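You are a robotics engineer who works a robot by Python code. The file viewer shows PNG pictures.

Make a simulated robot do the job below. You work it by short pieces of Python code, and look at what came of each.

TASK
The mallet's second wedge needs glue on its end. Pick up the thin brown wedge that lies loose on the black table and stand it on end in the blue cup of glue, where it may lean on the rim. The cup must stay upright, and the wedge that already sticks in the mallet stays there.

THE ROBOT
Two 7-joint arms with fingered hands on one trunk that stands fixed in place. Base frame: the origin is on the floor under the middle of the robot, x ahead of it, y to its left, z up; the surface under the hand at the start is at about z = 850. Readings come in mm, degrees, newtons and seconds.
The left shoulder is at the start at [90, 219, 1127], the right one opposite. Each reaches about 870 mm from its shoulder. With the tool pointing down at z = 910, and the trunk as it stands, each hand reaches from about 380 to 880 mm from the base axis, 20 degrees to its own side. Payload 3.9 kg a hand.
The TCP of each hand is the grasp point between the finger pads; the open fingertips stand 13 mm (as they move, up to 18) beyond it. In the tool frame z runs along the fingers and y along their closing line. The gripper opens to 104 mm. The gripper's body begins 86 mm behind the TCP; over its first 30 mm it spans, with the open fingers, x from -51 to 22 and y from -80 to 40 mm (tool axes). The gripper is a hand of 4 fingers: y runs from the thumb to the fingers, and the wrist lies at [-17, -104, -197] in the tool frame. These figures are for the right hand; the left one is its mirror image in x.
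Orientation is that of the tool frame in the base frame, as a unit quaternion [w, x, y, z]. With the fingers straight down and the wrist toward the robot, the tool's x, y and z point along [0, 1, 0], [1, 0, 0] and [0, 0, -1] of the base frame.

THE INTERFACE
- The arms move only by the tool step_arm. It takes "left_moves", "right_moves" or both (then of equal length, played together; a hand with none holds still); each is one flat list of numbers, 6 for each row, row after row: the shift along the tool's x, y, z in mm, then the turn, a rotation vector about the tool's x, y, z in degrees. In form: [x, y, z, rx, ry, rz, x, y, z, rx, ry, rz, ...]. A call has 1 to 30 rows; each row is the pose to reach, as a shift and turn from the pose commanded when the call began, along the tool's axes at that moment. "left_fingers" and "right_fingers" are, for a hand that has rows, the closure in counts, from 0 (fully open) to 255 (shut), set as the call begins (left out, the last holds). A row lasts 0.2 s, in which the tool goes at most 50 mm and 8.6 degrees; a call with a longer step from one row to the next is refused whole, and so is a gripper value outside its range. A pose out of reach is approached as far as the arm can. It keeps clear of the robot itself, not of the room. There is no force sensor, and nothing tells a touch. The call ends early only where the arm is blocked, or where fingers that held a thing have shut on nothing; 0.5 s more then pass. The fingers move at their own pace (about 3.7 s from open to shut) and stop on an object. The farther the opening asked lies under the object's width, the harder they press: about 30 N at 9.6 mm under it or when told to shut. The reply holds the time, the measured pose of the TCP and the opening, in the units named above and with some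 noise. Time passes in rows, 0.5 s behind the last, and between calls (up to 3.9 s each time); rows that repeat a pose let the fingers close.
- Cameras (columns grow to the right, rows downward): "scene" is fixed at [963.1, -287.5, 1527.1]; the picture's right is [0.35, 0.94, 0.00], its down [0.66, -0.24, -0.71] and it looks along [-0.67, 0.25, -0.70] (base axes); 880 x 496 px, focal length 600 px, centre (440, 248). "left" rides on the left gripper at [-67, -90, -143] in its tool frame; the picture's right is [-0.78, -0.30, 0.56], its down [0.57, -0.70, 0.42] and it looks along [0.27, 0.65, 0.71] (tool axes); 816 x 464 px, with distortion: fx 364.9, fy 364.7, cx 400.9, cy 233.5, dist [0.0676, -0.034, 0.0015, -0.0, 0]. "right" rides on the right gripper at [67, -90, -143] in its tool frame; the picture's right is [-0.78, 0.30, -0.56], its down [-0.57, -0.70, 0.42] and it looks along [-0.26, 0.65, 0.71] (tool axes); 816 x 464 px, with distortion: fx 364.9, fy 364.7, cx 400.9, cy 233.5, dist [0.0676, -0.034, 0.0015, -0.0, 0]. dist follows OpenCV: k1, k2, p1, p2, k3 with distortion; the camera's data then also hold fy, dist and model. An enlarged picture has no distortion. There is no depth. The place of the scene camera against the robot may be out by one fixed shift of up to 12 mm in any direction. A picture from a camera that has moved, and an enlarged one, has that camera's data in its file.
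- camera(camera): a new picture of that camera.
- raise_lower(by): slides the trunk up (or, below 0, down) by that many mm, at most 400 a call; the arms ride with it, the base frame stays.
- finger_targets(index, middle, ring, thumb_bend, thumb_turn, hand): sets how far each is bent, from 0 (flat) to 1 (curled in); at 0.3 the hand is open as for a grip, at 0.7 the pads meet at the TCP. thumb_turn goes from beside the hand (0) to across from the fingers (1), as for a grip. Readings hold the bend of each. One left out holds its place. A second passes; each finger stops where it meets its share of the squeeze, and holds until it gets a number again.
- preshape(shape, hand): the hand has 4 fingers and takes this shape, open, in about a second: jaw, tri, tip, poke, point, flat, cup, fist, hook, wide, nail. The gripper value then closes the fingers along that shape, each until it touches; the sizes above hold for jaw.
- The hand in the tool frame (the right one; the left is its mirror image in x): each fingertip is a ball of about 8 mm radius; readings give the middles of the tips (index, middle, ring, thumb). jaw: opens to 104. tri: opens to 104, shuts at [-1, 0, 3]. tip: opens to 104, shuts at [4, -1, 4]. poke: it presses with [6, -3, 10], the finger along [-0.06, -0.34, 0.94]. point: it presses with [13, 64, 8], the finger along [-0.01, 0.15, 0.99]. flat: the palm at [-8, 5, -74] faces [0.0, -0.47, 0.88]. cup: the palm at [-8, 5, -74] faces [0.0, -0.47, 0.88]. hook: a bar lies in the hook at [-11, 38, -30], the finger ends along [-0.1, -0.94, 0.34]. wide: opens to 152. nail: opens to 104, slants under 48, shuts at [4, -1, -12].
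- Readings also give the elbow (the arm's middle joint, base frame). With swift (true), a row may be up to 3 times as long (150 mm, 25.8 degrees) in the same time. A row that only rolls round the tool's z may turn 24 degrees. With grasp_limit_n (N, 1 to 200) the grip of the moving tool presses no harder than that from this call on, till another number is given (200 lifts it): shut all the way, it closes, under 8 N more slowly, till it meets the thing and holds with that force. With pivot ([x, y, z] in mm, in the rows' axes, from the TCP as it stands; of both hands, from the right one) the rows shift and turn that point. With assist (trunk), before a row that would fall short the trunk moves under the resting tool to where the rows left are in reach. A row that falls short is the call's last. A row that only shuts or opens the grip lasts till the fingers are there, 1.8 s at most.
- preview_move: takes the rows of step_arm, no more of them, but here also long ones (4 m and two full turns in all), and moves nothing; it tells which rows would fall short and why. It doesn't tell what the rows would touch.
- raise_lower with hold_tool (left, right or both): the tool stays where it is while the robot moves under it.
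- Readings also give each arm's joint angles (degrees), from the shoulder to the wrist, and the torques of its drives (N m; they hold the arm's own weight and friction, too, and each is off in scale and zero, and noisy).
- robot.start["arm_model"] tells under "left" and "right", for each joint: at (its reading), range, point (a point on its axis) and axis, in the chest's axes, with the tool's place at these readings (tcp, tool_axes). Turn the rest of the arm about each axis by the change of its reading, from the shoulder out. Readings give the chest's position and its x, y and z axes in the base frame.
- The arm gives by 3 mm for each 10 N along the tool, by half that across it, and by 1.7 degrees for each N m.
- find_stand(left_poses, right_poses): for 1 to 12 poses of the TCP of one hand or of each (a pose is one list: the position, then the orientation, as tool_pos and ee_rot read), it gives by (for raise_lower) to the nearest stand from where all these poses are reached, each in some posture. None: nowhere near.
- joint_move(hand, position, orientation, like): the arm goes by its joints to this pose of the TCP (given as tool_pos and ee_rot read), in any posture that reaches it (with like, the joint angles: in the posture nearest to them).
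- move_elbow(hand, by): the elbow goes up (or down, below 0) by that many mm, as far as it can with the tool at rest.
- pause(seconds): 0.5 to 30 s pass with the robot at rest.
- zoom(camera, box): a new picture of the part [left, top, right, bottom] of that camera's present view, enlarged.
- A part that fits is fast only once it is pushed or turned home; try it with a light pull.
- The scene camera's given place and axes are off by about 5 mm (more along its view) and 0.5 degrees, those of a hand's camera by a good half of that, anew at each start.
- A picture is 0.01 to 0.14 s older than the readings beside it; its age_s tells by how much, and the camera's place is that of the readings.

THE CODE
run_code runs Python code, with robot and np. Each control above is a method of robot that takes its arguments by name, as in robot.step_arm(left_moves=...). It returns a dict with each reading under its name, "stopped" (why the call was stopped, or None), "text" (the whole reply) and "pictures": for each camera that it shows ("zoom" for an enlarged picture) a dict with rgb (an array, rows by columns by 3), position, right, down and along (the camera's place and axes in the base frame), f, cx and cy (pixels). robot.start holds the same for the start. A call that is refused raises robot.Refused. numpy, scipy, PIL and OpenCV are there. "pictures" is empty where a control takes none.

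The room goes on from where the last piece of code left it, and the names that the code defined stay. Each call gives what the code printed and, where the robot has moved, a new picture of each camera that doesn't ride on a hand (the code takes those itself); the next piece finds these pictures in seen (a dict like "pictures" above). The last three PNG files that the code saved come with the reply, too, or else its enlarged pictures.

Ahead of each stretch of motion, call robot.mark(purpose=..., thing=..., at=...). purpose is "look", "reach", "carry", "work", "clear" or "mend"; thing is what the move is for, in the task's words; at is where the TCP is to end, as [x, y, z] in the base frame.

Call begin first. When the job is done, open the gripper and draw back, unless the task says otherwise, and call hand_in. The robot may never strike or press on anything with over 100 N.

Request:
begin()

```text
The code runs in /workdir/runs/start0.
clock: 0.0
left_tool_pos: [544.1, 84.3, 1144.6]
left_ee_rot: [0.001, 0.707, 0.707, 0.0]
left_grip_width: 103.6
left_shape: jaw
left_bend: [0.3, 0.3, 0.3, 0.3, 0.98]
left_fingertips: [[-12.1, 59.1, 3.3], [10.3, 60.3, 3.3], [34.4, 60.2, -0.2], [0.4, -59.8, 0.6]]
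left_joint angles: [75.4, 49.7, -34.9, 117.6, 64.2, -111.0, 67.7]
left_joint torques: [16.63, 4.97, 8.2, -0.42, -1.31, 0.35, -0.08]
left_elbow: [340.1, 365.8, 1134.5]
right_tool_pos: [528.3, -299.1, 1205.1]
right_ee_rot: [0.0, 0.707, 0.707, 0.0]
right_grip_width: 103.7
right_shape: jaw
right_bend: [0.3, 0.3, 0.3, 0.3, 0.98]
right_fingertips: [[12.6, 58.8, 3.1], [-11.1, 59.5, 3.4], [-35.1, 59.6, 0.0], [0.1, -60.4, 1.2]]
right_joint angles: [61.8, 79.8, -13.8, 113.4, 83.0, -103.3, 42.9]
right_joint torques: [11.09, 5.55, 7.48, -1.94, -1.17, 0.62, 0.04]
right_elbow: [224.0, -474.1, 1156.0]
trunk travel left (down, up): [-565.0, 375.0]
chest position: [-0.4, -0.3, 1111.3]
chest axes: [[1.0, -0.0002, -0.0002], [0.0002, 1.0, 0.0001], [0.0002, -0.0001, 1.0]]
at 0 s; pictures: scene
```

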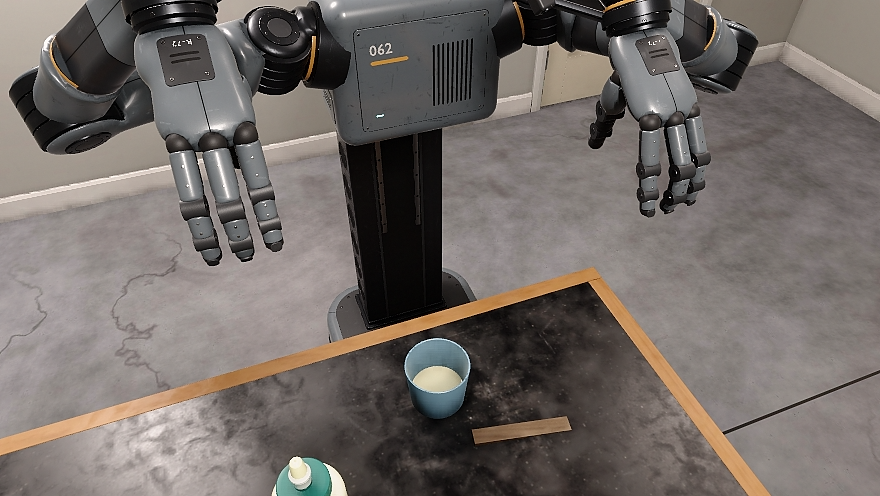

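```python
import numpy as np, cv2
from PIL import Image
S=robot.start
print(S.keys())
print({k:v for k,v in S['pictures']['scene'].items() if k!='rgb'})
print(S['arm_model'])
z1=robot.zoom(camera='scene',box=[450,390,590,470])
print(z1['text'])
L0=robot.camera(camera='left'); R0=robot.camera(camera='right')
Image.fromarray(z1['pictures']['zoom']['rgb']).save('z1.png')
Image.fromarray(L0['pictures']['left']['rgb']).save('l0.png')
Image.fromarray(R0['pictures']['right']['rgb']).save('r0.png')
print({k:v for k,v in L0['pictures']['left'].items() if k!='rgb'})
print({k:v for k,v in z1['pictures']['zoom'].items() if k!='rgb'})
```

```text
dict_keys(['stopped', 'text', 'clock', 'left_tool_pos', 'left_ee_rot', 'left_grip_width', 'left_shape', 'left_bend', 'left_fingertips', 'left_joint angles', 'left_joint torques', 'left_elbow', 'right_tool_pos', 'right_ee_rot', 'right_grip_width', 'right_shape', 'right_bend', 'right_fingertips', 'right_joint angles', 'right_joint torques', 'right_elbow', 'trunk travel left (down, up)', 'chest position', 'chest axes', 'pictures', 'arm_model'])
{'position': array([ 963.1, -287.5, 1527.1]), 'right': array([0.3487, 0.9372, 0.    ]), 'down': array([ 0.6554, -0.2438, -0.7149]), 'along': array([-0.67  ,  0.2493, -0.6992]), 'f': 599.5, 'cx': 440.0, 'cy': 248.0, 'age_s': 0.092}
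{'left': {'at': [75.38, 49.7, -34.94, 117.64, 64.17, -110.99, 67.67], 'range': [[-66.0, 170.0], [-23.0, 147.0], [-147.0, 147.0], [2.0, 144.0], [-164.0, 164.0], [-115.0, 115.0], [-172.0, 172.0]], 'point': [[69.8, 153.6, 0.1], [89.7, 218.6, 14.7], [160.5, 268.6, 10.9], [340.7, 365.2, 18.0], [376.6, 277.0, 78.8], [438.0, 100.3, 228.9], [471.1, 100.3, 185.0]], 'axis': [[0.0001, -0.9554, -0.2955], [0.2522, -0.2859, 0.9245], [-0.816, -0.5764, 0.0444], [0.2819, -0.4638, -0.8399], [-0.0685, 0.8634, -0.4998], [-0.7385, -0.3807, -0.5565], [-0.6017, -0.0003, 0.7987]], 'slides': [False, False, False, False, False, False, False], 'tcp': [542.4, 83.5, 32.4], 'tool_axes': [[-0.0009, 1.0, -0.0003], [1.0, 0.0009, -0.0001], [-0.0001, -0.0003, -1.0]]}, 'right': {'at': [61.85, 79.77, -13.75, 113.37, 83.0, -103.29, 42.94], 'range': [[-66.0, 170.0], [-23.0, 147.0], [-147.0, 147.0], [2.0, 144.0], [-164.0, 164.0], [-115.0, 115.0], [-172.0, 172.0]], 'point': [[69.8, -153.5, 0.1], [87.9, -219.8, 10.5], [123.1, -298.9, 15.2], [224.5, -473.8, 46.9], [290.1, -422.5, 123.4], [423.4, -313.9, 290.6], [456.5, -313.9, 246.6]], 'axis': [[-0.0001, -0.9553, 0.2956], [-0.4716, -0.2606, -0.8424], [0.406, -0.9122, 0.0549], [-0.6482, -0.2451, 0.7209], [0.4303, 0.6631, 0.6124], [0.5445, -0.7318, 0.4098], [0.6017, 0.0004, -0.7987]], 'slides': [False, False, False, False, False, False, False], 'tcp': [527.8, -297.0, 94.0], 'tool_axes': [[-0.0005, 1.0, 0.0001], [1.0, 0.0005, -0.0001], [-0.0001, 0.0001, -1.0]]}}
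6.20 times; it has an f, cx and cy of its own
{'position': array([ 452.9,   15.8, 1287. ]), 'right': array([-0.2954, -0.7764, -0.5568]), 'down': array([-0.7023,  0.5716, -0.4244]), 'along': array([ 0.6478,  0.2657, -0.7141]), 'f': 364.9, 'cx': 400.9, 'cy': 233.5, 'fy': 364.7, 'dist': array([ 0.0676, -0.034 ,  0.0015, -0.    ,  0.    ]), 'model': 'radial', 'age_s': 0.03}
{'position': array([ 963.1, -287.5, 1527.1]), 'right': array([0.3487, 0.9372, 0.    ]), 'down': array([ 0.6554, -0.2438, -0.7149]), 'along': array([-0.67  ,  0.2493, -0.6992]), 'f': 3716.8, 'cx': -56.0, 'cy': -880.4, 'age_s': 0.092}
at 0 s; pictures: z1.png, l0.png, r0.png
```

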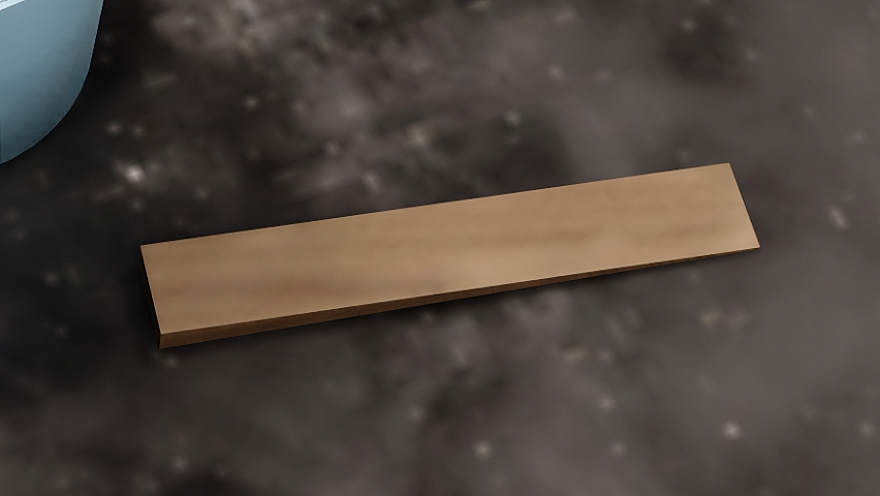

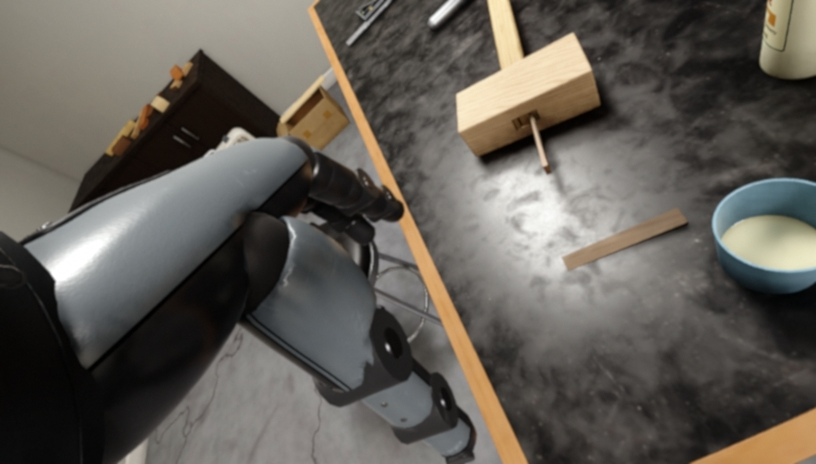

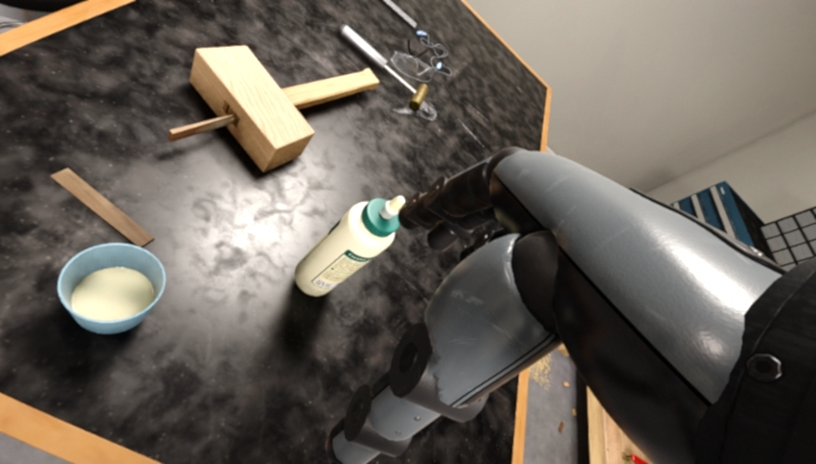

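```python
z2=robot.zoom(camera='scene',box=[360,330,520,425])
zl=robot.zoom(camera='left',box=[545,185,705,285])
zr=robot.zoom(camera='right',box=[30,155,190,255])
for n,z in (('z2',z2),('zl',zl),('zr',zr)):
    p=z['pictures']['zoom'];Image.fromarray(p['rgb']).save(n+'.png');print(p['rgb'].shape,{k:v for k,v in p.items() if k!='rgb'})
```

```text
(496, 880, 3) {'position': array([ 963.1, -287.5, 1527.1]), 'right': array([0.3487, 0.9372, 0.    ]), 'down': array([ 0.6554, -0.2438, -0.7149]), 'along': array([-0.67  ,  0.2493, -0.6992]), 'f': 3129.9, 'cx': 440.0, 'cy': -428.1, 'age_s': 0.092}
(459, 816, 3) {'position': array([ 452.9,   15.8, 1287. ]), 'right': array([-0.2954, -0.7764, -0.5568]), 'down': array([-0.7023,  0.5716, -0.4244]), 'along': array([ 0.6478,  0.2657, -0.7141]), 'f': 1691.9, 'cx': -607.3, 'cy': 223.0, 'age_s': 0.03}
(459, 816, 3) {'position': array([ 435.7, -229.9, 1347.9]), 'right': array([ 0.2972, -0.7756,  0.557 ]), 'down': array([-0.7007, -0.5734, -0.4246]), 'along': array([ 0.6485, -0.2641, -0.7139]), 'f': 1705.8, 'cx': 1730.8, 'cy': 360.9, 'age_s': 0.028}
at 0 s; pictures: z2.png, zl.png, zr.png
```

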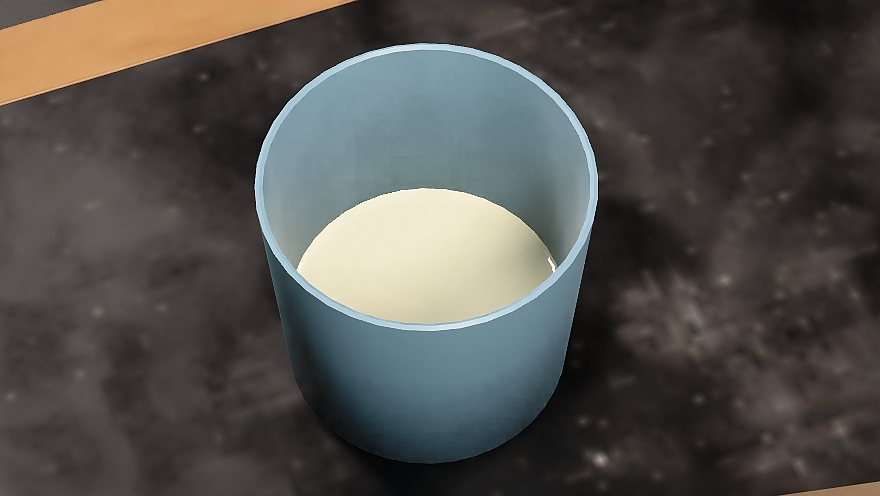

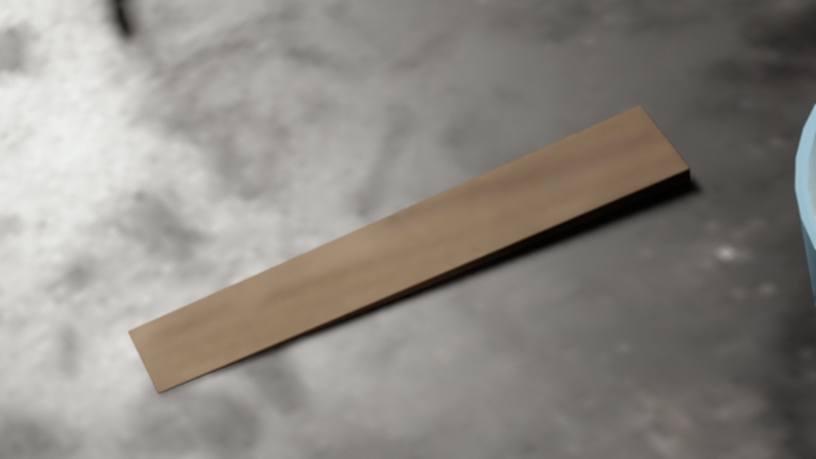

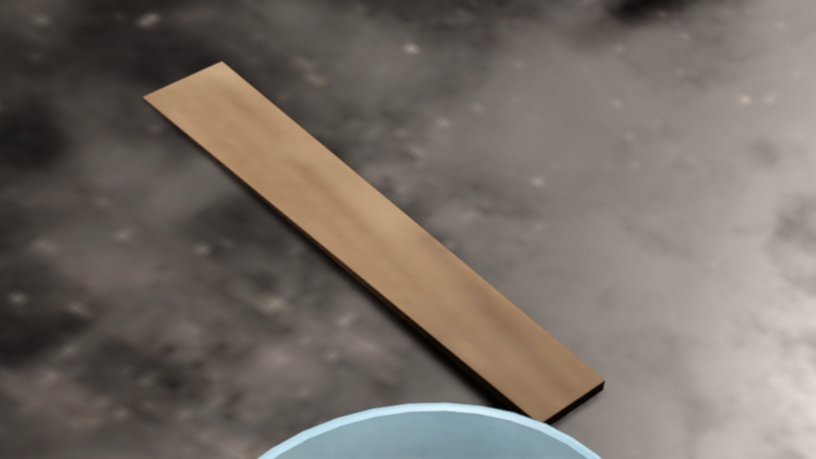

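```python
def ray(p,u,v):
    if 'dist' in p:
        K=np.array([[p['f'],0,p['cx']],[0,p['fy'],p['cy']],[0,0,1]])
        x,y=cv2.undistortPoints(np.array([[[u,v]]],float),K,np.array(p['dist']))[0,0]
    else: x,y=(u-p['cx'])/p['f'],(v-p['cy'])/p['f']
    d=p['right']*x+p['down']*y+p['along'];return np.array(p['position']),d/np.linalg.norm(d)
def tri(rs):
    A=np.zeros((3,3));b=np.zeros(3)
    for o,d in rs:
        M=np.eye(3)-np.outer(d,d);A+=M;b+=M@o
    X=np.linalg.solve(A,b);return X,[round(float(np.linalg.norm(np.cross(X-o,d))),1) for o,d in rs]
def onz(r,z):
    o,d=r;return o+d*(z-o[2])/d[2]
def proj(p,X):
    X=np.atleast_2d(X)-p['position'];c=np.stack([X@p['right'],X@p['down'],X@p['along']],1)
    if 'dist' in p:
        K=np.array([[p['f'],0,p['cx']],[0,p['fy'],p['cy']],[0,0,1]])
        return cv2.projectPoints(c,np.zeros(3),np.zeros(3),K,np.array(p['dist']))[0][:,0]
    return c[:,:2]/c[:,2:]*p['f']+[p['cx'],p['cy']]
np.set_printoptions(precision=1,suppress=True)
ps,pl,pr=[z['pictures']['zoom'] for z in (z1,zl,zr)]
C={'thick_near':[(141,245),(690,169),None],'thick_far':[(161,334),(641,105),(604,381)],'thin_near':[(729,163),(159,392),(143,97)],'thin_far':[(759,247),(129,331),(222,61)]}
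for k,v in C.items():
    rs=[ray(p,*uv) for p,uv in zip((ps,pl,pr),v) if uv]
    print(k,tri(rs), tri(rs[1:]) if len(rs)>2 else '', [onz(r,850 if 'thin' in k else 856) for r in rs])
zl2=robot.zoom(camera='left',box=[616,165,816,305])
zr2=robot.zoom(camera='right',box=[20,230,210,345])
for n,z in (('zl2',zl2),('zr2',zr2)):
    p=z['pictures']['zoom'];Image.fromarray(p['rgb']).save(n+'.png')
```

```text
thick_near (array([ 626.3, -120.1,  846.4]), [0.0, 0.0])  [array([ 631. , -122.5,  856. ]), array([ 622.5, -117.2,  856. ])]
thick_far (array([ 643.6, -121.8,  846. ]), [2.2, 2.7, 4.4]) (array([ 638.7, -120.4,  856.5]), [2.2, 2.2]) [array([ 649.8, -126.1,  856. ]), array([ 641.3, -120.7,  856. ]), array([ 636.6, -120.6,  856. ])]
thin_near (array([647.1,   4.2, 840.6]), [2.7, 2.4, 4.3]) (array([642.4,   3.3, 851.3]), [2.1, 2.1]) [array([652.8,  -2.5, 850. ]), array([645.2,   3.3, 850. ]), array([640.7,   3.4, 850. ])]
thin_far (array([666. ,   0.7, 840.8]), [2.8, 2.2, 4.3]) (array([661. ,  -0.1, 851.3]), [1.9, 1.9]) [array([671.3,  -6. , 850. ]), array([663.7,  -0.1, 850. ]), array([659.5,   0. , 850. ])]
at 0 s; pictures: zl2.png, zr2.png
```

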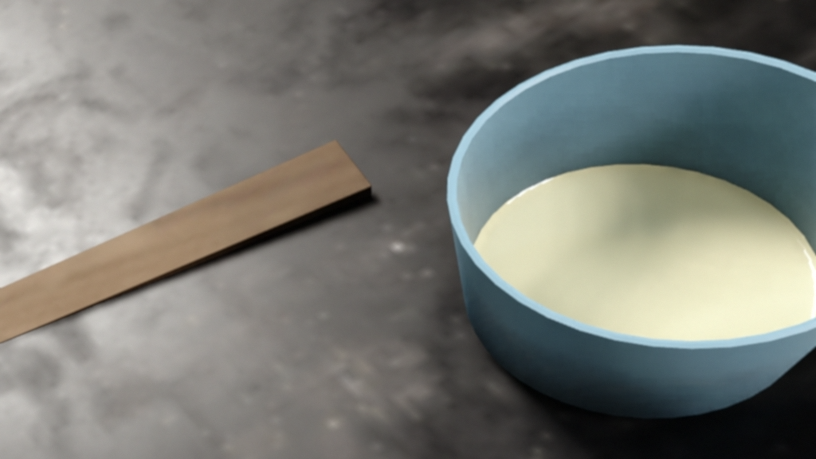

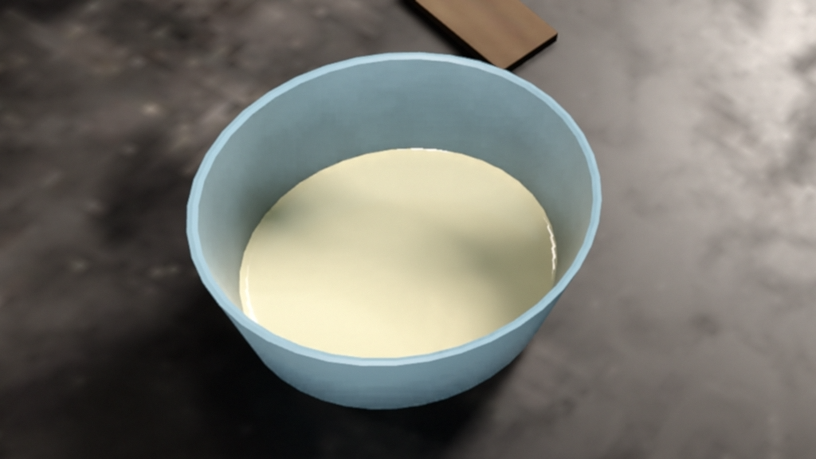

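```python
from scipy.optimize import least_squares
ps2,pl2,pr2=[z['pictures']['zoom'] for z in (z2,zl2,zr2)]
rim={'s':(ps2,[(255,188),(598,183),(427,43),(427,330),(300,88),(553,88),(310,292),(547,290)]),
'l':(pl2,[(447,195),(680,44),(690,349),(520,84),(800,64),(530,306),(800,333)]),
'r':(pr2,[(187,225),(602,195),(415,52),(385,366),(260,97),(550,95),(250,331),(530,321)])}
def circ(P):
    A=np.c_[2*P[:,:2],np.ones(len(P))];s=np.linalg.lstsq(A,(P[:,:2]**2).sum(1),rcond=None)[0]
    r=np.sqrt(s[2]+s[0]**2+s[1]**2);return np.r_[s[:2],r,np.std(np.linalg.norm(P[:,:2]-s[:2],axis=1))]
for z in (910,920,925,930,940):
    print(z,[(k,circ(np.array([onz(ray(p,*uv),z) for uv in pts]))) for k,(p,pts) in rim.items()])
bot={'s':(ps2,[(427,463),(340,437),(515,435),(303,395),(552,395)]),'l':(pl2,[(665,418),(560,399),(490,358),(760,397)]),'r':(pr2,[(380,409),(300,391),(480,384),(525,350)])}
print([(k,circ(np.array([onz(ray(p,*uv),850) for uv in pts]))) for k,(p,pts) in bot.items()])
gl={'s':(ps2,[(427,188),(298,265),(553,258),(350,209),(505,209)]),'l':(pl2,[(640,164),(475,243),(530,187),(750,193),(808,245)]),'r':(pr2,[(420,148),(240,280),(557,260),(300,183),(520,185)])}
for z in (875,880,885,890,895):
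    print(z,[(k,circ(np.array([onz(ray(p,*uv),z) for uv in pts]))) for k,(p,pts) in gl.items()])
PL=L0['pictures']['left'];PR=R0['pictures']['right'];PS=S['pictures']['scene']
print('mallet wedge tip',tri([ray(PL,548,170),ray(PR,170,134)]))
print('mallet corners',tri([ray(PL,458,132),ray(PR,196,48)]),tri([ray(PL,478,157),ray(PR,190,80)]),tri([ray(PL,601,104),ray(PR,263,172)]),tri([ray(PL,593,70),ray(PR,277,149)]))
print('bottle tip',tri([ray(PS,297,461),ray(PR,402,199)]), onz(ray(PR,313,278),850))
```

```text
910 [('s', array([ 562.6, -141.8,   40.4,    0.2])), ('l', array([ 563.4, -143.7,   41.3,    0.1])), ('r', array([ 558.5, -136.6,   40.9,    0.1]))]
920 [('s', array([ 569.1, -144.2,   39.7,    0.2])), ('l', array([ 560.5, -139.5,   40.2,    0.1])), ('r', array([ 555.7, -138.7,   40. ,    0.1]))]
925 [('s', array([ 572.3, -145.4,   39.4,    0.2])), ('l', array([ 559. , -137.4,   39.7,    0.1])), ('r', array([ 554.3, -139.8,   39.5,    0.1]))]
930 [('s', array([ 575.6, -146.5,   39.1,    0.2])), ('l', array([ 557.5, -135.3,   39.1,    0.1])), ('r', array([ 552.9, -140.9,   39. ,    0.1]))]
940 [('s', array([ 582.1, -148.9,   38.4,    0.2])), ('l', array([ 554.6, -131. ,   38. ,    0.1])), ('r', array([ 550.1, -143. ,   38.1,    0.1]))]
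[('s', array([ 567.3, -143.6,   34.3,    0.1])), ('l', array([ 563.4, -143.2,   38.2,    0.1])), ('r', array([ 557.4, -137.7,   35.4,    0. ]))]
875 [('s', array([ 573.2, -145.7,   33.3,    0. ])), ('l', array([ 558.9, -136.7,   33.1,    0. ])), ('r', array([ 554.2, -139.9,   33.1,    0.2]))]
880 [('s', array([ 576.2, -146.8,   33. ,    0. ])), ('l', array([ 557.6, -134.9,   32.7,    0. ])), ('r', array([ 553. , -140.8,   32.8,    0.2]))]
885 [('s', array([ 579.2, -147.9,   32.8,    0. ])), ('l', array([ 556.3, -133. ,   32.3,    0. ])), ('r', array([ 551.7, -141.8,   32.4,    0.2]))]
890 [('s', array([ 582.2, -149. ,   32.5,    0. ])), ('l', array([ 555.1, -131.2,   31.9,    0. ])), ('r', array([ 550.5, -142.7,   32.1,    0.2]))]
895 [('s', array([ 585.2, -150.1,   32.2,    0. ])), ('l', array([ 553.8, -129.3,   31.5,    0. ])), ('r', array([ 549.2, -143.7,   31.7,    0.2]))]
mallet wedge tip (array([753.6, -50.1, 887.8]), [0.4, 0.4])
mallet corners (array([882.1,   8.4, 917.1]), [1.3, 1.3]) (array([878.2,   6. , 856.3]), [0.4, 0.4]) (array([ 816.8, -158.9,  855.1]), [1.8, 1.8]) (array([ 819.9, -160.3,  914.1]), [0.9, 0.9])
bottle tip (array([ 719.8, -315.1, 1081.1]), [0.9, 0.9]) [ 708.4 -311.7  850. ]
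at 0 s; pictures: none, as the robot has not moved
```

```python
za=robot.zoom(camera='scene',box=[520,10,780,230])
zb=robot.zoom(camera='scene',box=[60,0,380,280])
zc=robot.zoom(camera='right',box=[280,130,660,464])
for n,z in (('za',za),('zb',zb),('zc',zc)):
    p=z['pictures']['zoom'];Image.fromarray(p['rgb']).save(n+'.png')
```

```text
at 0 s; pictures: za.png, zb.png, zc.png
```

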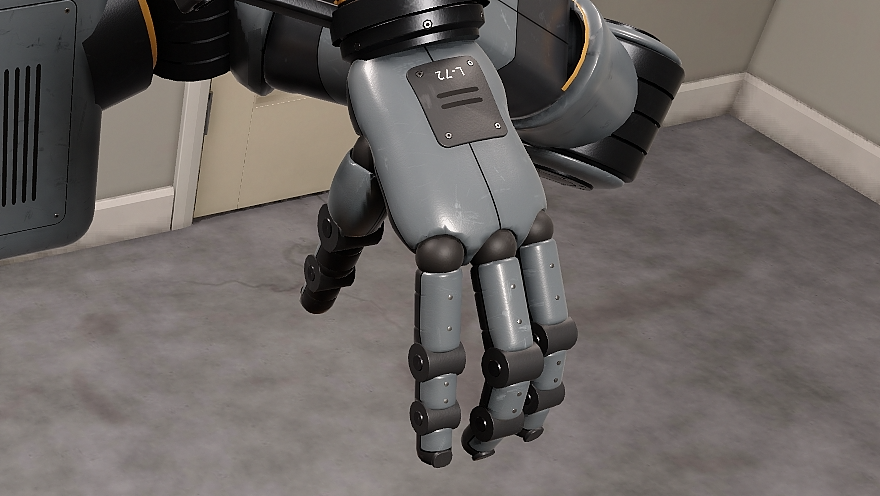

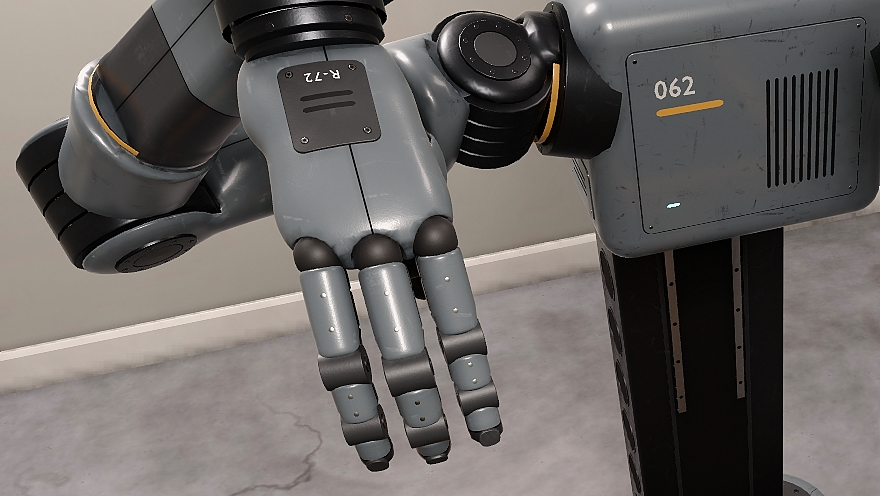

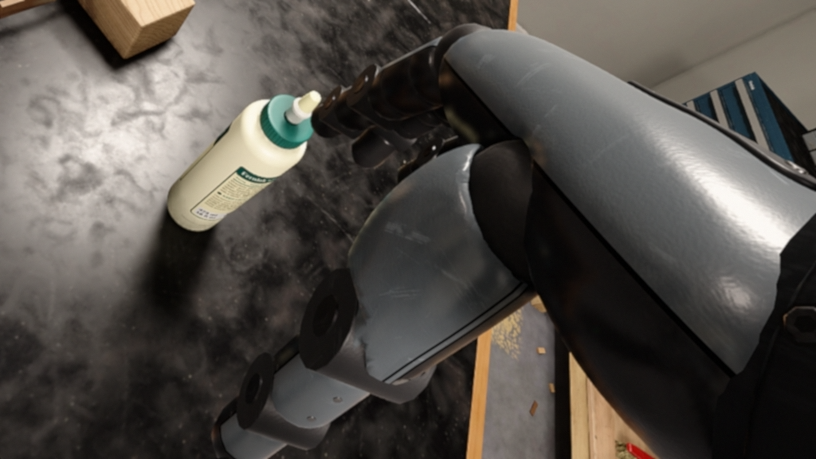

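```python
from scipy.spatial.transform import Rotation as Rot, Slerp
def q2R(q): return Rot.from_quat([q[1],q[2],q[3],q[0]]).as_matrix()
def R2q(R):
    q=Rot.from_matrix(R).as_quat();return [float(q[3]),float(q[0]),float(q[1]),float(q[2])]
pa=za['pictures']['zoom'];pb=zb['pictures']['zoom']
RL=q2R(S['left_ee_rot']);tL=np.array(S['left_tool_pos']);RR=q2R(S['right_ee_rot']);tR=np.array(S['right_tool_pos'])
print('tips L proj',proj(pa,tL+np.array(S['left_fingertips'])@RL.T));print('tips R proj',proj(pb,tR+np.array(S['right_fingertips'])@RR.T))
print('tips in own cam',proj(PL,tL+np.array(S['left_fingertips'])@RL.T),proj(PR,tR+np.array(S['right_fingertips'])@RR.T))
for n,a,b in (('mcp',(326,228),(392,343)),('ip',(311,272),(441,400)),('ball',(366,155),(255,258)),('tip',(317,298),(457,445))):
    X,e=tri([ray(pa,*a),ray(PL,*b)]);print(n,RL.T@(X-tL),e, (X-pa['position'])@pa['along']/pa['f'])
```

```text
tips L proj [[442.8 428.9]
 [486.8 419.4]
 [533.8 401.4]
 [327.2 277.6]]
tips R proj [[491.1 407.7]
 [438.1 421.8]
 [380.6 429.4]
 [428.3 265.7]]
tips in own cam [[388.9 214.1]
 [360.2 234.2]
 [327.6 254.2]
 [445.6 439.8]] [[413.7 213.9]
 [443.3 236. ]
 [475.6 255.6]
 [356.2 438.6]]
mcp [-18.6 -40.3 -45.1] [3.2, 3.2] 0.4674378538544342
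ip [-12.6 -52.  -12.1] [3.2, 3.2] 0.4913960698317972
ball [-16.4 -26.1 -91.6] [4.7, 4.7] 0.4367884277735091
tip [  0.2 -61.3  12.9] [2.0, 2.0] 0.5112798636930646
at 0 s; pictures: none, as the robot has not moved
```

```python
thick=np.array([629.5,-118.7,850.]);thin=np.array([651.7,1.6,850.])
u=(thin-thick)/np.linalg.norm(thin-thick);Z=np.array([0,0,1.])
Rg=np.c_[u,np.cross(-Z,u),-Z]
pin=np.array([4,-1,-4.])
G=thick+25*u
def rows(poses,base):
    p0,R0_=base;out=[]
    for p,R in poses:
        out+=list(R0_.T@(p-p0))+list(np.degrees(Rot.from_matrix(R0_.T@R).as_rotvec()))
    return [float(x) for x in out]
def Rplace(hd,lean):
    h=np.array([np.cos(np.radians(hd)),np.sin(np.radians(hd)),0]);a=np.radians(90-lean)
    z=h*np.sin(a)-Z*np.cos(a);x=-h*np.cos(a)-Z*np.sin(a);return np.c_[x,np.cross(z,x),z],h
cup=np.array([558,-139,853.])
cmd=(tR.copy(),RR.copy())
for hd in (-100,-80,-60,-40,-20,0,30):
    Rp,h=Rplace(hd,17)
    tip=cup+14*h;P=tip-Rp[:,0]*97-Rp@pin
    g=G-Rg@pin
    ps_=[(g+60*Z,Rg),(g,Rg),(g+90*Z,Rg),(P+90*Z,Rp),(P,Rp),(P-Rp[:,2]*60+40*Z,Rp)]
    r=robot.preview_move(right_moves=rows(ps_,cmd))
    print(hd,round(np.degrees(Rot.from_matrix(Rg.T@Rp).magnitude())),P,r['text'],'\n')
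```

```text
-100 73 [ 550.8 -185.8  948.4] every row is in reach
right fingertips at the last pose, as now bent (base frame): [[618.0, -137.0, 994.0], [618.0, -145.0, 1016.0], [617.0, -148.0, 1040.0], [501.0, -118.0, 1006.0]] 

-80 75 [ 567.2 -185.5  948.4] every row is in reach
right fingertips at the last pose, as now bent (base frame): [[615.0, -116.0, 994.0], [617.0, -123.0, 1016.0], [617.0, -127.0, 1040.0], [498.0, -138.0, 1006.0]] 

-60 82 [ 582.5 -179.5  948.4] every row is in reach
right fingertips at the last pose, as now bent (base frame): [[604.0, -98.0, 994.0], [609.0, -104.0, 1016.0], [610.0, -107.0, 1040.0], [502.0, -159.0, 1006.0]] 

-40 92 [ 594.9 -168.7  948.4] every row is in reach
right fingertips at the last pose, as now bent (base frame): [[588.0, -84.0, 994.0], [595.0, -88.0, 1016.0], [596.0, -91.0, 1040.0], [513.0, -176.0, 1006.0]] 

-20 104 [ 602.8 -154.3  948.4] every row is in reach
right fingertips at the last pose, as now bent (base frame): [[568.0, -77.0, 994.0], [576.0, -79.0, 1016.0], [578.0, -81.0, 1040.0], [529.0, -189.0, 1006.0]] 

0 118 [ 605.4 -138.   948.4] every row is in reach
right fingertips at the last pose, as now bent (base frame): [[547.0, -77.0, 994.0], [555.0, -76.0, 1016.0], [558.0, -77.0, 1040.0], [549.0, -196.0, 1006.0]] 

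30 141 [ 598.5 -114.5  948.4] every row is in reach
right fingertips at the last pose, as now bent (base frame): [[518.0, -90.0, 994.0], [524.0, -86.0, 1016.0], [528.0, -85.0, 1040.0], [579.0, -193.0, 1006.0]]
at 0 s; pictures: scene
```

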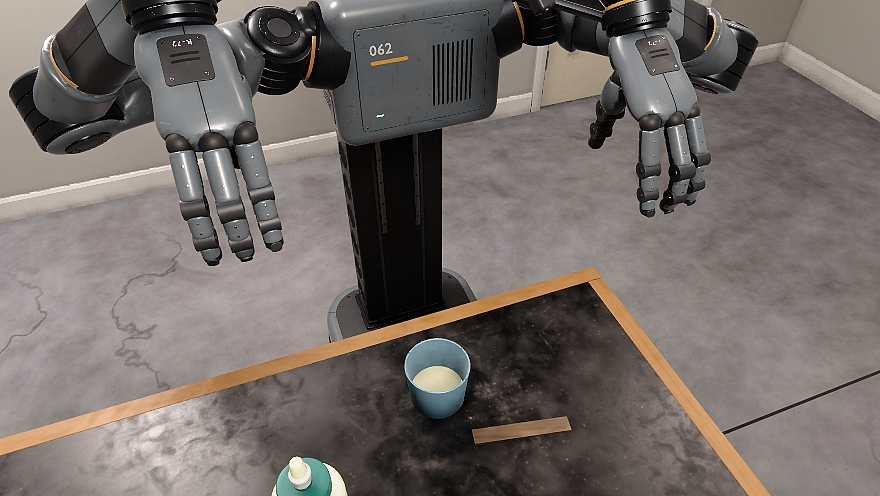

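```python
def ease(n): 
    t=np.arange(1,n+1)/n;return t*t*(3-2*t)
def bez(P,s):
    P=[np.array(p,float) for p in P]
    while len(P)>1:P=[a*(1-s)+b*s for a,b in zip(P[:-1],P[1:])]
    return P[0]
def slerp(Ra,Rb,s): return Ra@Rot.from_rotvec(Rot.from_matrix(Ra.T@Rb).as_rotvec()*s).as_matrix()
def go(poses,**kw):
    global cmd,last
    last=robot.step_arm(right_moves=rows(poses,cmd),**kw)
    cmd=(poses[-1][0].copy(),poses[-1][1].copy())
    print('stopped',last['stopped'],'cmd',cmd[0])
    print('\n'.join(l for l in last['text'].split('\n') if not l.startswith('left')))
    print('rot err',np.degrees(Rot.from_matrix(cmd[1].T@q2R(last['right_ee_rot'])).as_rotvec()))
    return last
g=G-Rg@pin
hov=g+50*Z
robot.mark(purpose='reach',thing='thin brown wedge',at=[float(x) for x in g])
r=robot.preshape(shape='nail',hand='right');print(r['right_fingertips'],r['right_grip_width'],r['right_tool_pos'])
p0,R0_=cmd
go([(bez([p0,hov+np.array([0,0,130]),hov],s),slerp(R0_,Rg,s)) for s in ease(16)],right_fingers=182)
c=robot.camera(camera='right');P1=c['pictures']['right'];Image.fromarray(P1['rgb']).save('r1.png')
```

```text
[[12.5, 57.2, 2.5], [-11.1, -2.9, -41.3], [-30.3, -6.8, -50.7], [0.1, -60.4, 1.2]] 98.3 [528.3, -298.9, 1205.2]
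stopped None cmd [634.3 -98.2 896. ]
clock: 4.4
right_tool_pos: [634.0, -96.3, 896.5]
right_ee_rot: [-0.001, 0.767, 0.642, 0.0]
right_grip_width: 29.8
right_shape: nail
right_bend: [0.71, 0.93, 0.95, 0.5, 1.0]
right_fingertips: [[8.9, 21.0, -11.5], [-10.9, -4.2, -47.0], [-30.1, -6.8, -54.5], [0.1, -22.9, -12.2]]
right_joint angles: [57.8, 46.1, -57.2, 106.0, 37.5, -86.3, 75.8]
right_joint torques: [15.17, 3.86, 9.51, 2.01, -1.58, 0.35, 0.07]
right_elbow: [320.2, -369.9, 1031.7]
right joints allow a turn about the tool's z of: [120.0, -150.0]
trunk travel left (down, up): [-565.0, 375.0]
chest position: [-0.4, -0.2, 1111.2]
chest axes: [[1.0, 0.0, -0.0002], [0.0, 1.0, 0.0], [0.0002, 0.0, 1.0]]
rot err [ 0.1  0.1 -0.3]
at 4 s; pictures: scene, r1.png
```

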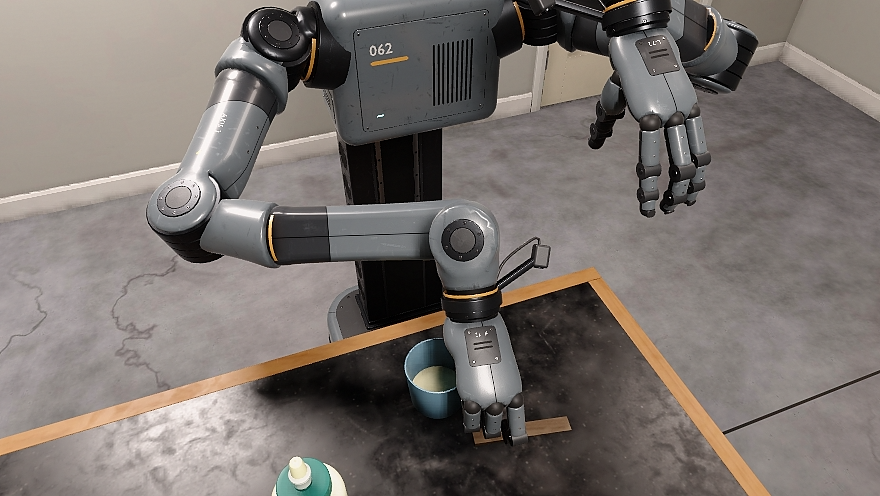

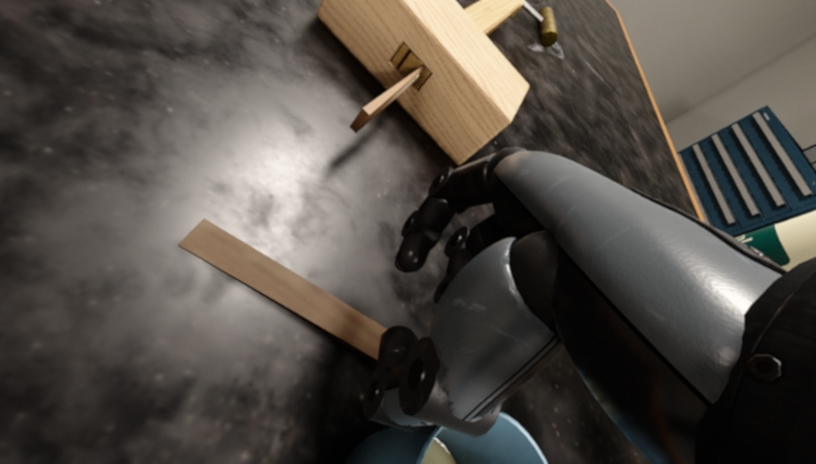

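```python
zd=robot.zoom(camera='right',box=[160,200,470,400])
ze=robot.zoom(camera='scene',box=[420,370,590,470])
zf=robot.zoom(camera='left',box=[545,150,816,330])
for n,z in (('zd',zd),('ze',ze),('zf',zf)):
    p=z['pictures']['zoom'];Image.fromarray(p['rgb']).save(n+'.png')
pd=zd['pictures']['zoom'];print({k:v for k,v in pd.items() if k!='rgb'})
```

```text
{'position': array([ 556.4,  -14.3, 1040.7]), 'right': array([ 0.2, -0.8,  0.6]), 'down': array([-0.8, -0.4, -0.4]), 'along': array([ 0.6, -0.4, -0.7]), 'f': 848.4, 'cx': 601.7, 'cy': 77.7, 'age_s': 0.036}
at 4 s; pictures: zd.png, ze.png, zf.png
```

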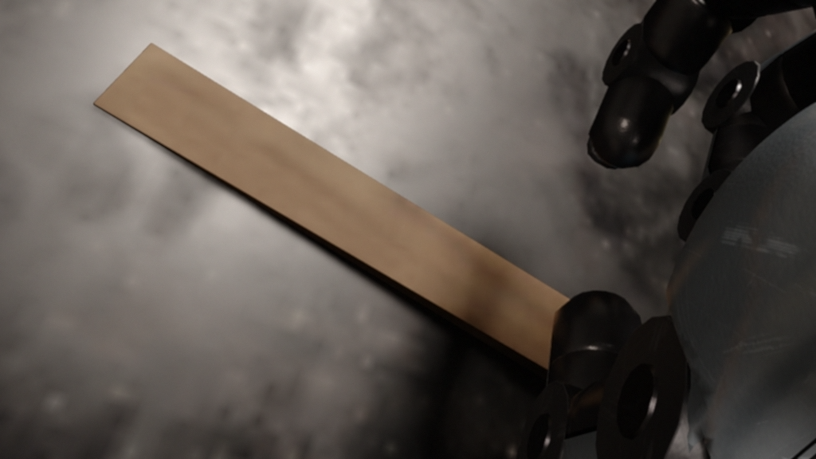

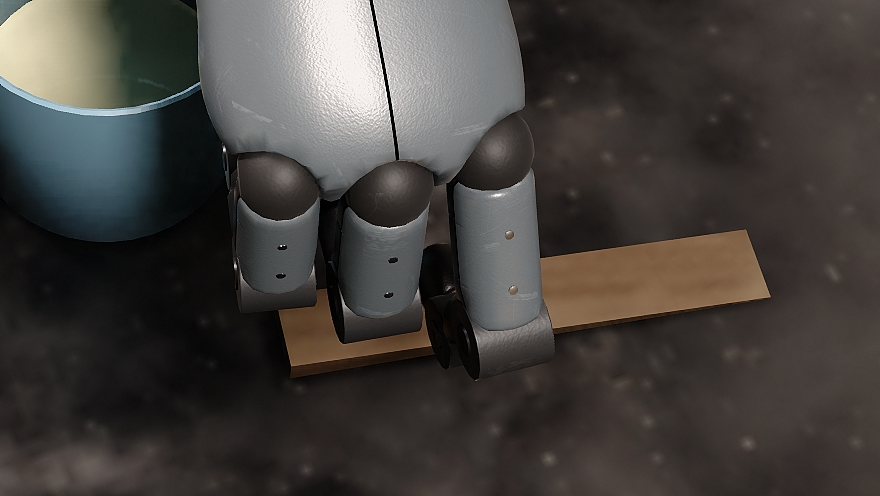

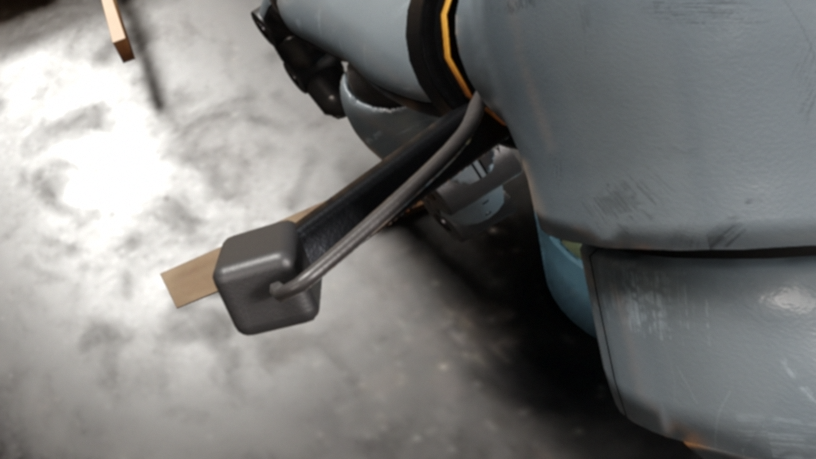

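```python
t1=np.array(last['right_tool_pos']);R1=q2R(last['right_ee_rot']);ft=np.array(last['right_fingertips'])
for k,uv in (('thin_near',(94,103)),('thin_far',(152,42))):
    v=C[k]
    print(k,'RR',tri([ray(pd,*uv),ray(pr,*v[2])]),'all hand',tri([ray(pd,*uv),ray(pr,*v[2]),ray(pl,*v[1])]),onz(ray(pd,*uv),851))
for uv in ((547,369),(568,298)):
    X=onz(ray(pd,*uv),854.5);print(X,R1.T@(X-t1))
print('tips',proj(pd,t1+ft@R1.T))
# joint fit with mount errors of all three cameras
def cam(p,e):
    Rc=np.c_[p['right'],p['down'],p['along']];Rn=Rc@Rot.from_rotvec(np.radians(e[3:])).as_matrix()
    q=dict(p);q['position']=p['position']+Rc@e[:3];q['right'],q['down'],q['along']=Rn.T;return q
def wedge(w):
    c=np.array([w[0],w[1],w[2]]);a=np.array([np.sin(w[3]),np.cos(w[3]),0]);b=np.array([a[1],-a[0],0]);L,W,T,t=w[4:8]
    return {'thick_near':c-b*W/2+T*Z,'thick_far':c+b*W/2+T*Z,'thin_near':c+a*L-b*W/2+t*Z,'thin_far':c+a*L+b*W/2+t*Z,'bn':c-b*W/2,'bf':c+b*W/2}
def res(x):
    es,el,er=x[:6],x[6:12],x[12:18];Wd=wedge(x[18:26]);cx,cy,cz,cr=x[26:30];o=[]
    o+=list(es[:3]/8)+list(es[3:]/.5)+list(el[:3]/3)+list(el[3:]/.3)+list(er[:3]/3)+list(er[3:]/.3)
    for k,v in C.items():
        for p,e,uv in zip((ps,pl,pr),(es,el,er),v):
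            if uv:o+=list((proj(cam(p,e),Wd[k])[0]-uv)/2)
    o+=list((proj(cam(ps,es),Wd['bf'])[0]-(160,348))/2)+list((proj(cam(pl,el),Wd['bn'])[0]-(690,180))/2)
    q=cam(pd,er)
    for k,uv in (('thin_near',(94,103)),('thin_far',(152,42))):o+=list((proj(q,Wd[k])[0]-uv)/1.5)
    for s,uv in (('near',(547,369)),('far',(568,298))):
        a,b=proj(q,np.array([Wd['thin_'+s],Wd['thick_'+s]]));d=(b-a)/np.linalg.norm(b-a);w=np.array(uv)-a;o.append((d[0]*w[1]-d[1]*w[0])/1.5)
    o+=list((proj(q,t1+R1@ft[0])[0]-(624,134))/5)
    for (k,(p,pts)),e in zip(rim.items(),(es,el,er)):
        for uv in pts:o.append((np.linalg.norm(onz(ray(cam(p,e),*uv),cz)[:2]-[cx,cy])-cr)/.7)
    o.append((x[25]-.8)/.4)
    return np.array(o)
x0=np.r_[np.zeros(18),629.5,-118.7,850,.18,122,19,5,1,558,-139,921,40]
f=least_squares(res,x0);sd=np.sqrt(np.diag(np.linalg.inv(f.jac.T@f.jac)))
np.set_printoptions(precision=2)
print(f.cost,f.x[:18].reshape(3,6),f.x[18:],sd[18:],sep='\n')
```

```text
thin_near RR (array([641.8,   4.2, 848.4]), [0.4, 0.4]) all hand (array([642.2,   3.6, 850.5]), [1.0, 1.7, 2.5]) [641.1   4.  851. ]
thin_far RR (array([660.4,   0.7, 849.1]), [0.5, 0.5]) all hand (array([661. ,   0.3, 850.3]), [0.8, 1.5, 2.3]) [659.9   0.6 851. ]
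[ 620.3 -112.1  854.5] [-18.1 -10.6  42. ]
[ 639.4 -114.2  854.5] [-16.7   8.5  42. ]
tips [[623.8 128.3]
 [789.9 221.9]
 [900.1 280.3]
 [596.3 330.3]]
2.4050027091201
[[ 0.94 -6.33  2.55  0.24  0.07  0.04]
 [ 0.55  1.81 -0.11  0.1   0.    0.13]
 [ 0.2  -0.77  1.5   0.12  0.02  0.07]]
[ 630.22 -118.35  849.55    0.18  122.51   19.05    5.86    0.81  558.41
 -138.4   919.85   40.06]
[1.71 1.38 3.3  0.   0.72 0.28 0.67 0.37 1.53 1.37 2.88 0.26]
at 4 s; pictures: none, as the robot has not moved
```

```python
np.set_printoptions(precision=1)
es,el,er=f.x[:6],f.x[6:12],f.x[12:18]
cmd=(t1.copy(),cmd[1])   # re-base on the measured place
thick=np.array([630.0,-118.4,849.6]);G=thick+24*u
g=G-Rg@np.array([4.5,-1,-4.]);g[2]=845.0
p0=cmd[0].copy()
go([(bez([p0,g+20*Z,g],s),Rg) for s in ease(8)])
zd=robot.zoom(camera='right',box=[280,200,480,380])
Image.fromarray(zd['pictures']['zoom']['rgb']).save('zd.png')
ze=robot.zoom(camera='scene',box=[390,330,610,490]);Image.fromarray(ze['pictures']['zoom']['rgb']).save('ze.png')
```

```text
stopped None cmd [634.5 -99.4 845. ]
clock: 6.3
right_tool_pos: [635.4, -97.8, 845.0]
right_ee_rot: [-0.001, 0.767, 0.642, 0.0]
right_grip_width: 29.8
right_shape: nail
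right_bend: [0.71, 0.93, 0.95, 0.5, 1.0]
right_fingertips: [[8.9, 21.0, -11.5], [-10.9, -4.2, -47.0], [-30.1, -6.8, -54.5], [0.1, -22.9, -12.2]]
right_joint angles: [54.5, 45.3, -61.1, 103.6, 33.0, -80.9, 77.7]
right_joint torques: [14.21, 2.84, 8.75, 2.33, -1.37, 0.26, 0.09]
right_elbow: [310.7, -372.2, 1016.8]
right joints allow a turn about the tool's z of: [120.0, -150.0]
trunk travel left (down, up): [-565.0, 375.0]
chest position: [0.4, -0.3, 1110.6]
chest axes: [[1.0, 0.0, -0.0001], [0.0, 1.0, 0.0], [0.0001, 0.0, 1.0]]
rot err [ 0.1  0.1 -0.3]
at 6 s; pictures: scene, zd.png, ze.png
```

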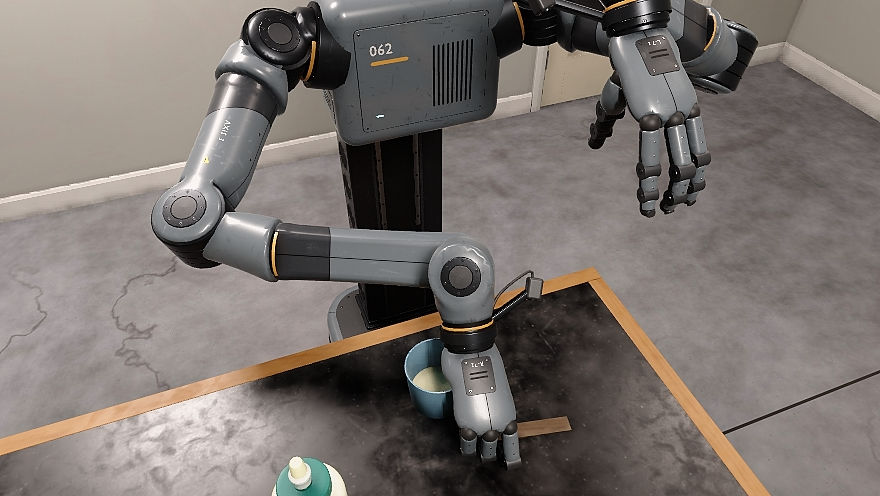

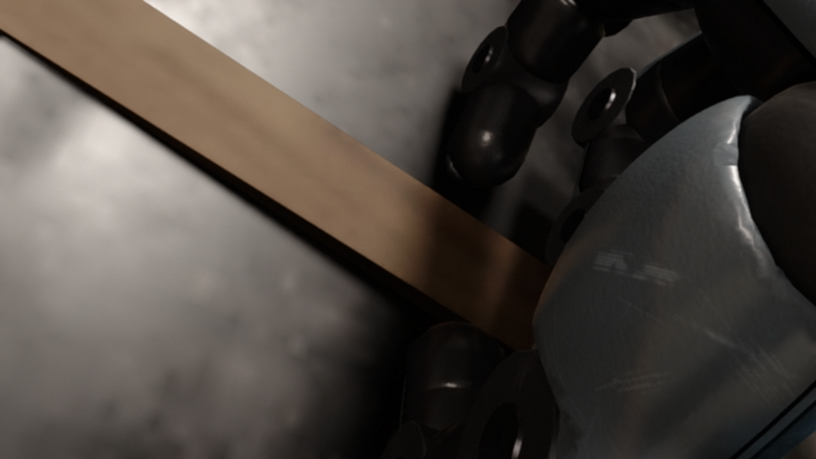

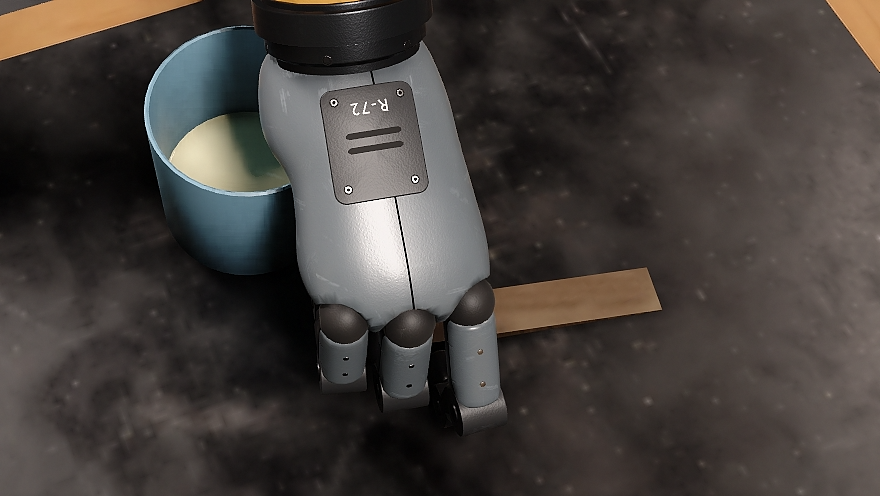

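```python
p0=cmd[0].copy()
go([(p0+np.array([-0.4,0,-2.0]),Rg)])
zd=robot.zoom(camera='right',box=[340,210,480,330])
im=zd['pictures']['zoom']['rgb'];Image.fromarray((255*(im/255.)**.55).astype('uint8')).save('zd.png')
```

```text
stopped None cmd [634.1 -99.4 843. ]
clock: 6.9
right_tool_pos: [635.2, -98.1, 844.8]
right_ee_rot: [0.0, 0.767, 0.642, 0.002]
right_grip_width: 30.0
right_shape: nail
right_bend: [0.71, 0.93, 0.95, 0.5, 1.0]
right_fingertips: [[8.9, 21.0, -11.5], [-10.9, -4.2, -47.0], [-30.1, -6.8, -54.5], [0.1, -22.9, -12.2]]
right_joint angles: [54.3, 45.4, -61.1, 103.6, 32.8, -80.7, 77.7]
right_joint torques: [12.98, 3.72, 8.1, 1.97, -1.07, 0.04, 0.05]
right_elbow: [310.4, -372.0, 1015.2]
right joints allow a turn about the tool's z of: [120.0, -150.0]
trunk travel left (down, up): [-565.0, 375.0]
chest position: [0.1, -0.2, 1110.7]
chest axes: [[1.0, 0.0001, 0.0003], [-0.0001, 1.0, -0.0001], [-0.0003, 0.0001, 1.0]]
rot err [-0.1  0.2 -0.3]
at 7 s; pictures: scene, zd.png
```

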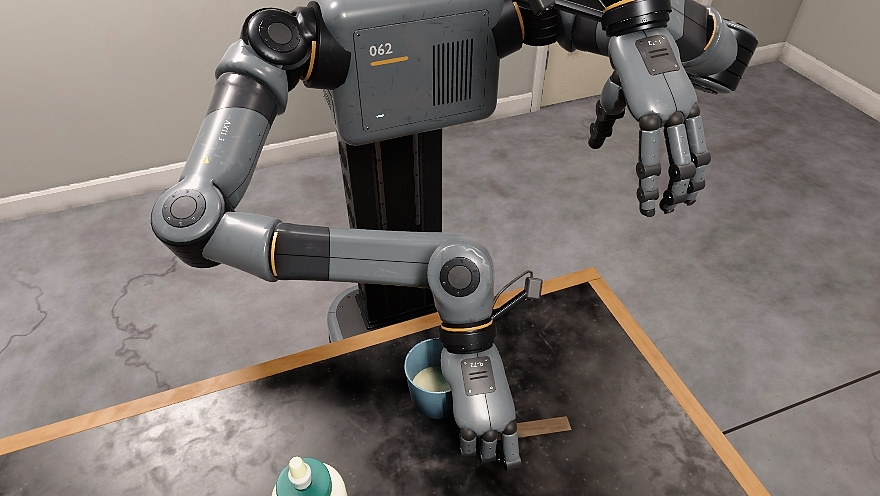

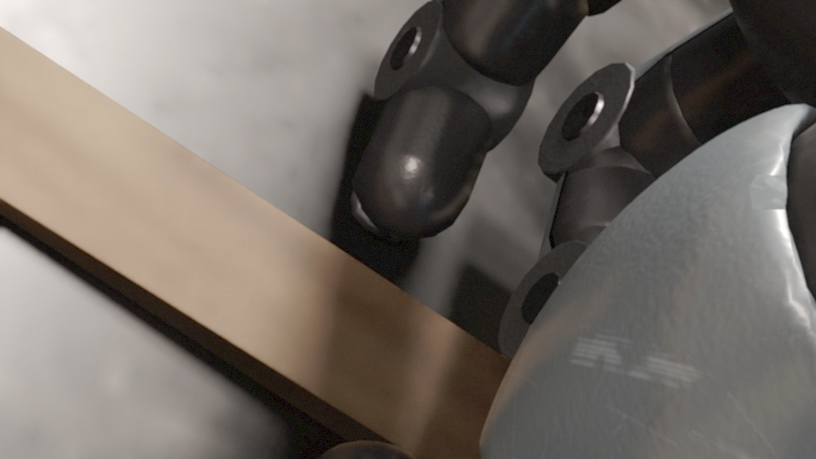

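```python
go([(cmd[0].copy(),Rg)],right_fingers=255,grasp_limit_n=5)
def look(box=[100,130,500,400],name='zd.png'):
    z=robot.zoom(camera='right',box=box);p=z['pictures']['zoom']
    Image.fromarray((255*(p['rgb']/255.)**.6).astype('uint8')).save(name);return p
pg=look();pg2=look([340,230,480,350],'zd2.png')
```

```text
stopped None cmd [634.1 -99.4 843. ]
clock: 8.4
right_tool_pos: [635.3, -98.5, 846.4]
right_ee_rot: [-0.001, 0.767, 0.642, 0.002]
right_grip_width: 16.2
right_shape: nail
right_bend: [0.74, 0.96, 0.98, 0.5, 1.0]
right_fingertips: [[7.9, 12.5, -11.8], [-11.5, -3.0, -51.3], [-30.2, -7.7, -59.4], [0.6, -18.4, -13.7]]
right_joint angles: [54.3, 45.4, -61.1, 103.6, 32.9, -80.8, 77.7]
right_joint torques: [13.49, 2.99, 7.89, 1.82, -1.06, 0.05, 0.07]
right_elbow: [310.4, -372.0, 1015.2]
right joints allow a turn about the tool's z of: [120.0, -150.0]
trunk travel left (down, up): [-565.0, 375.0]
chest position: [0.1, -0.2, 1110.6]
chest axes: [[1.0, 0.0, 0.0002], [0.0, 1.0, -0.0001], [-0.0002, 0.0001, 1.0]]
rot err [-0.1  0.2 -0.3]
at 8 s; pictures: scene, zd.png, zd2.png
```

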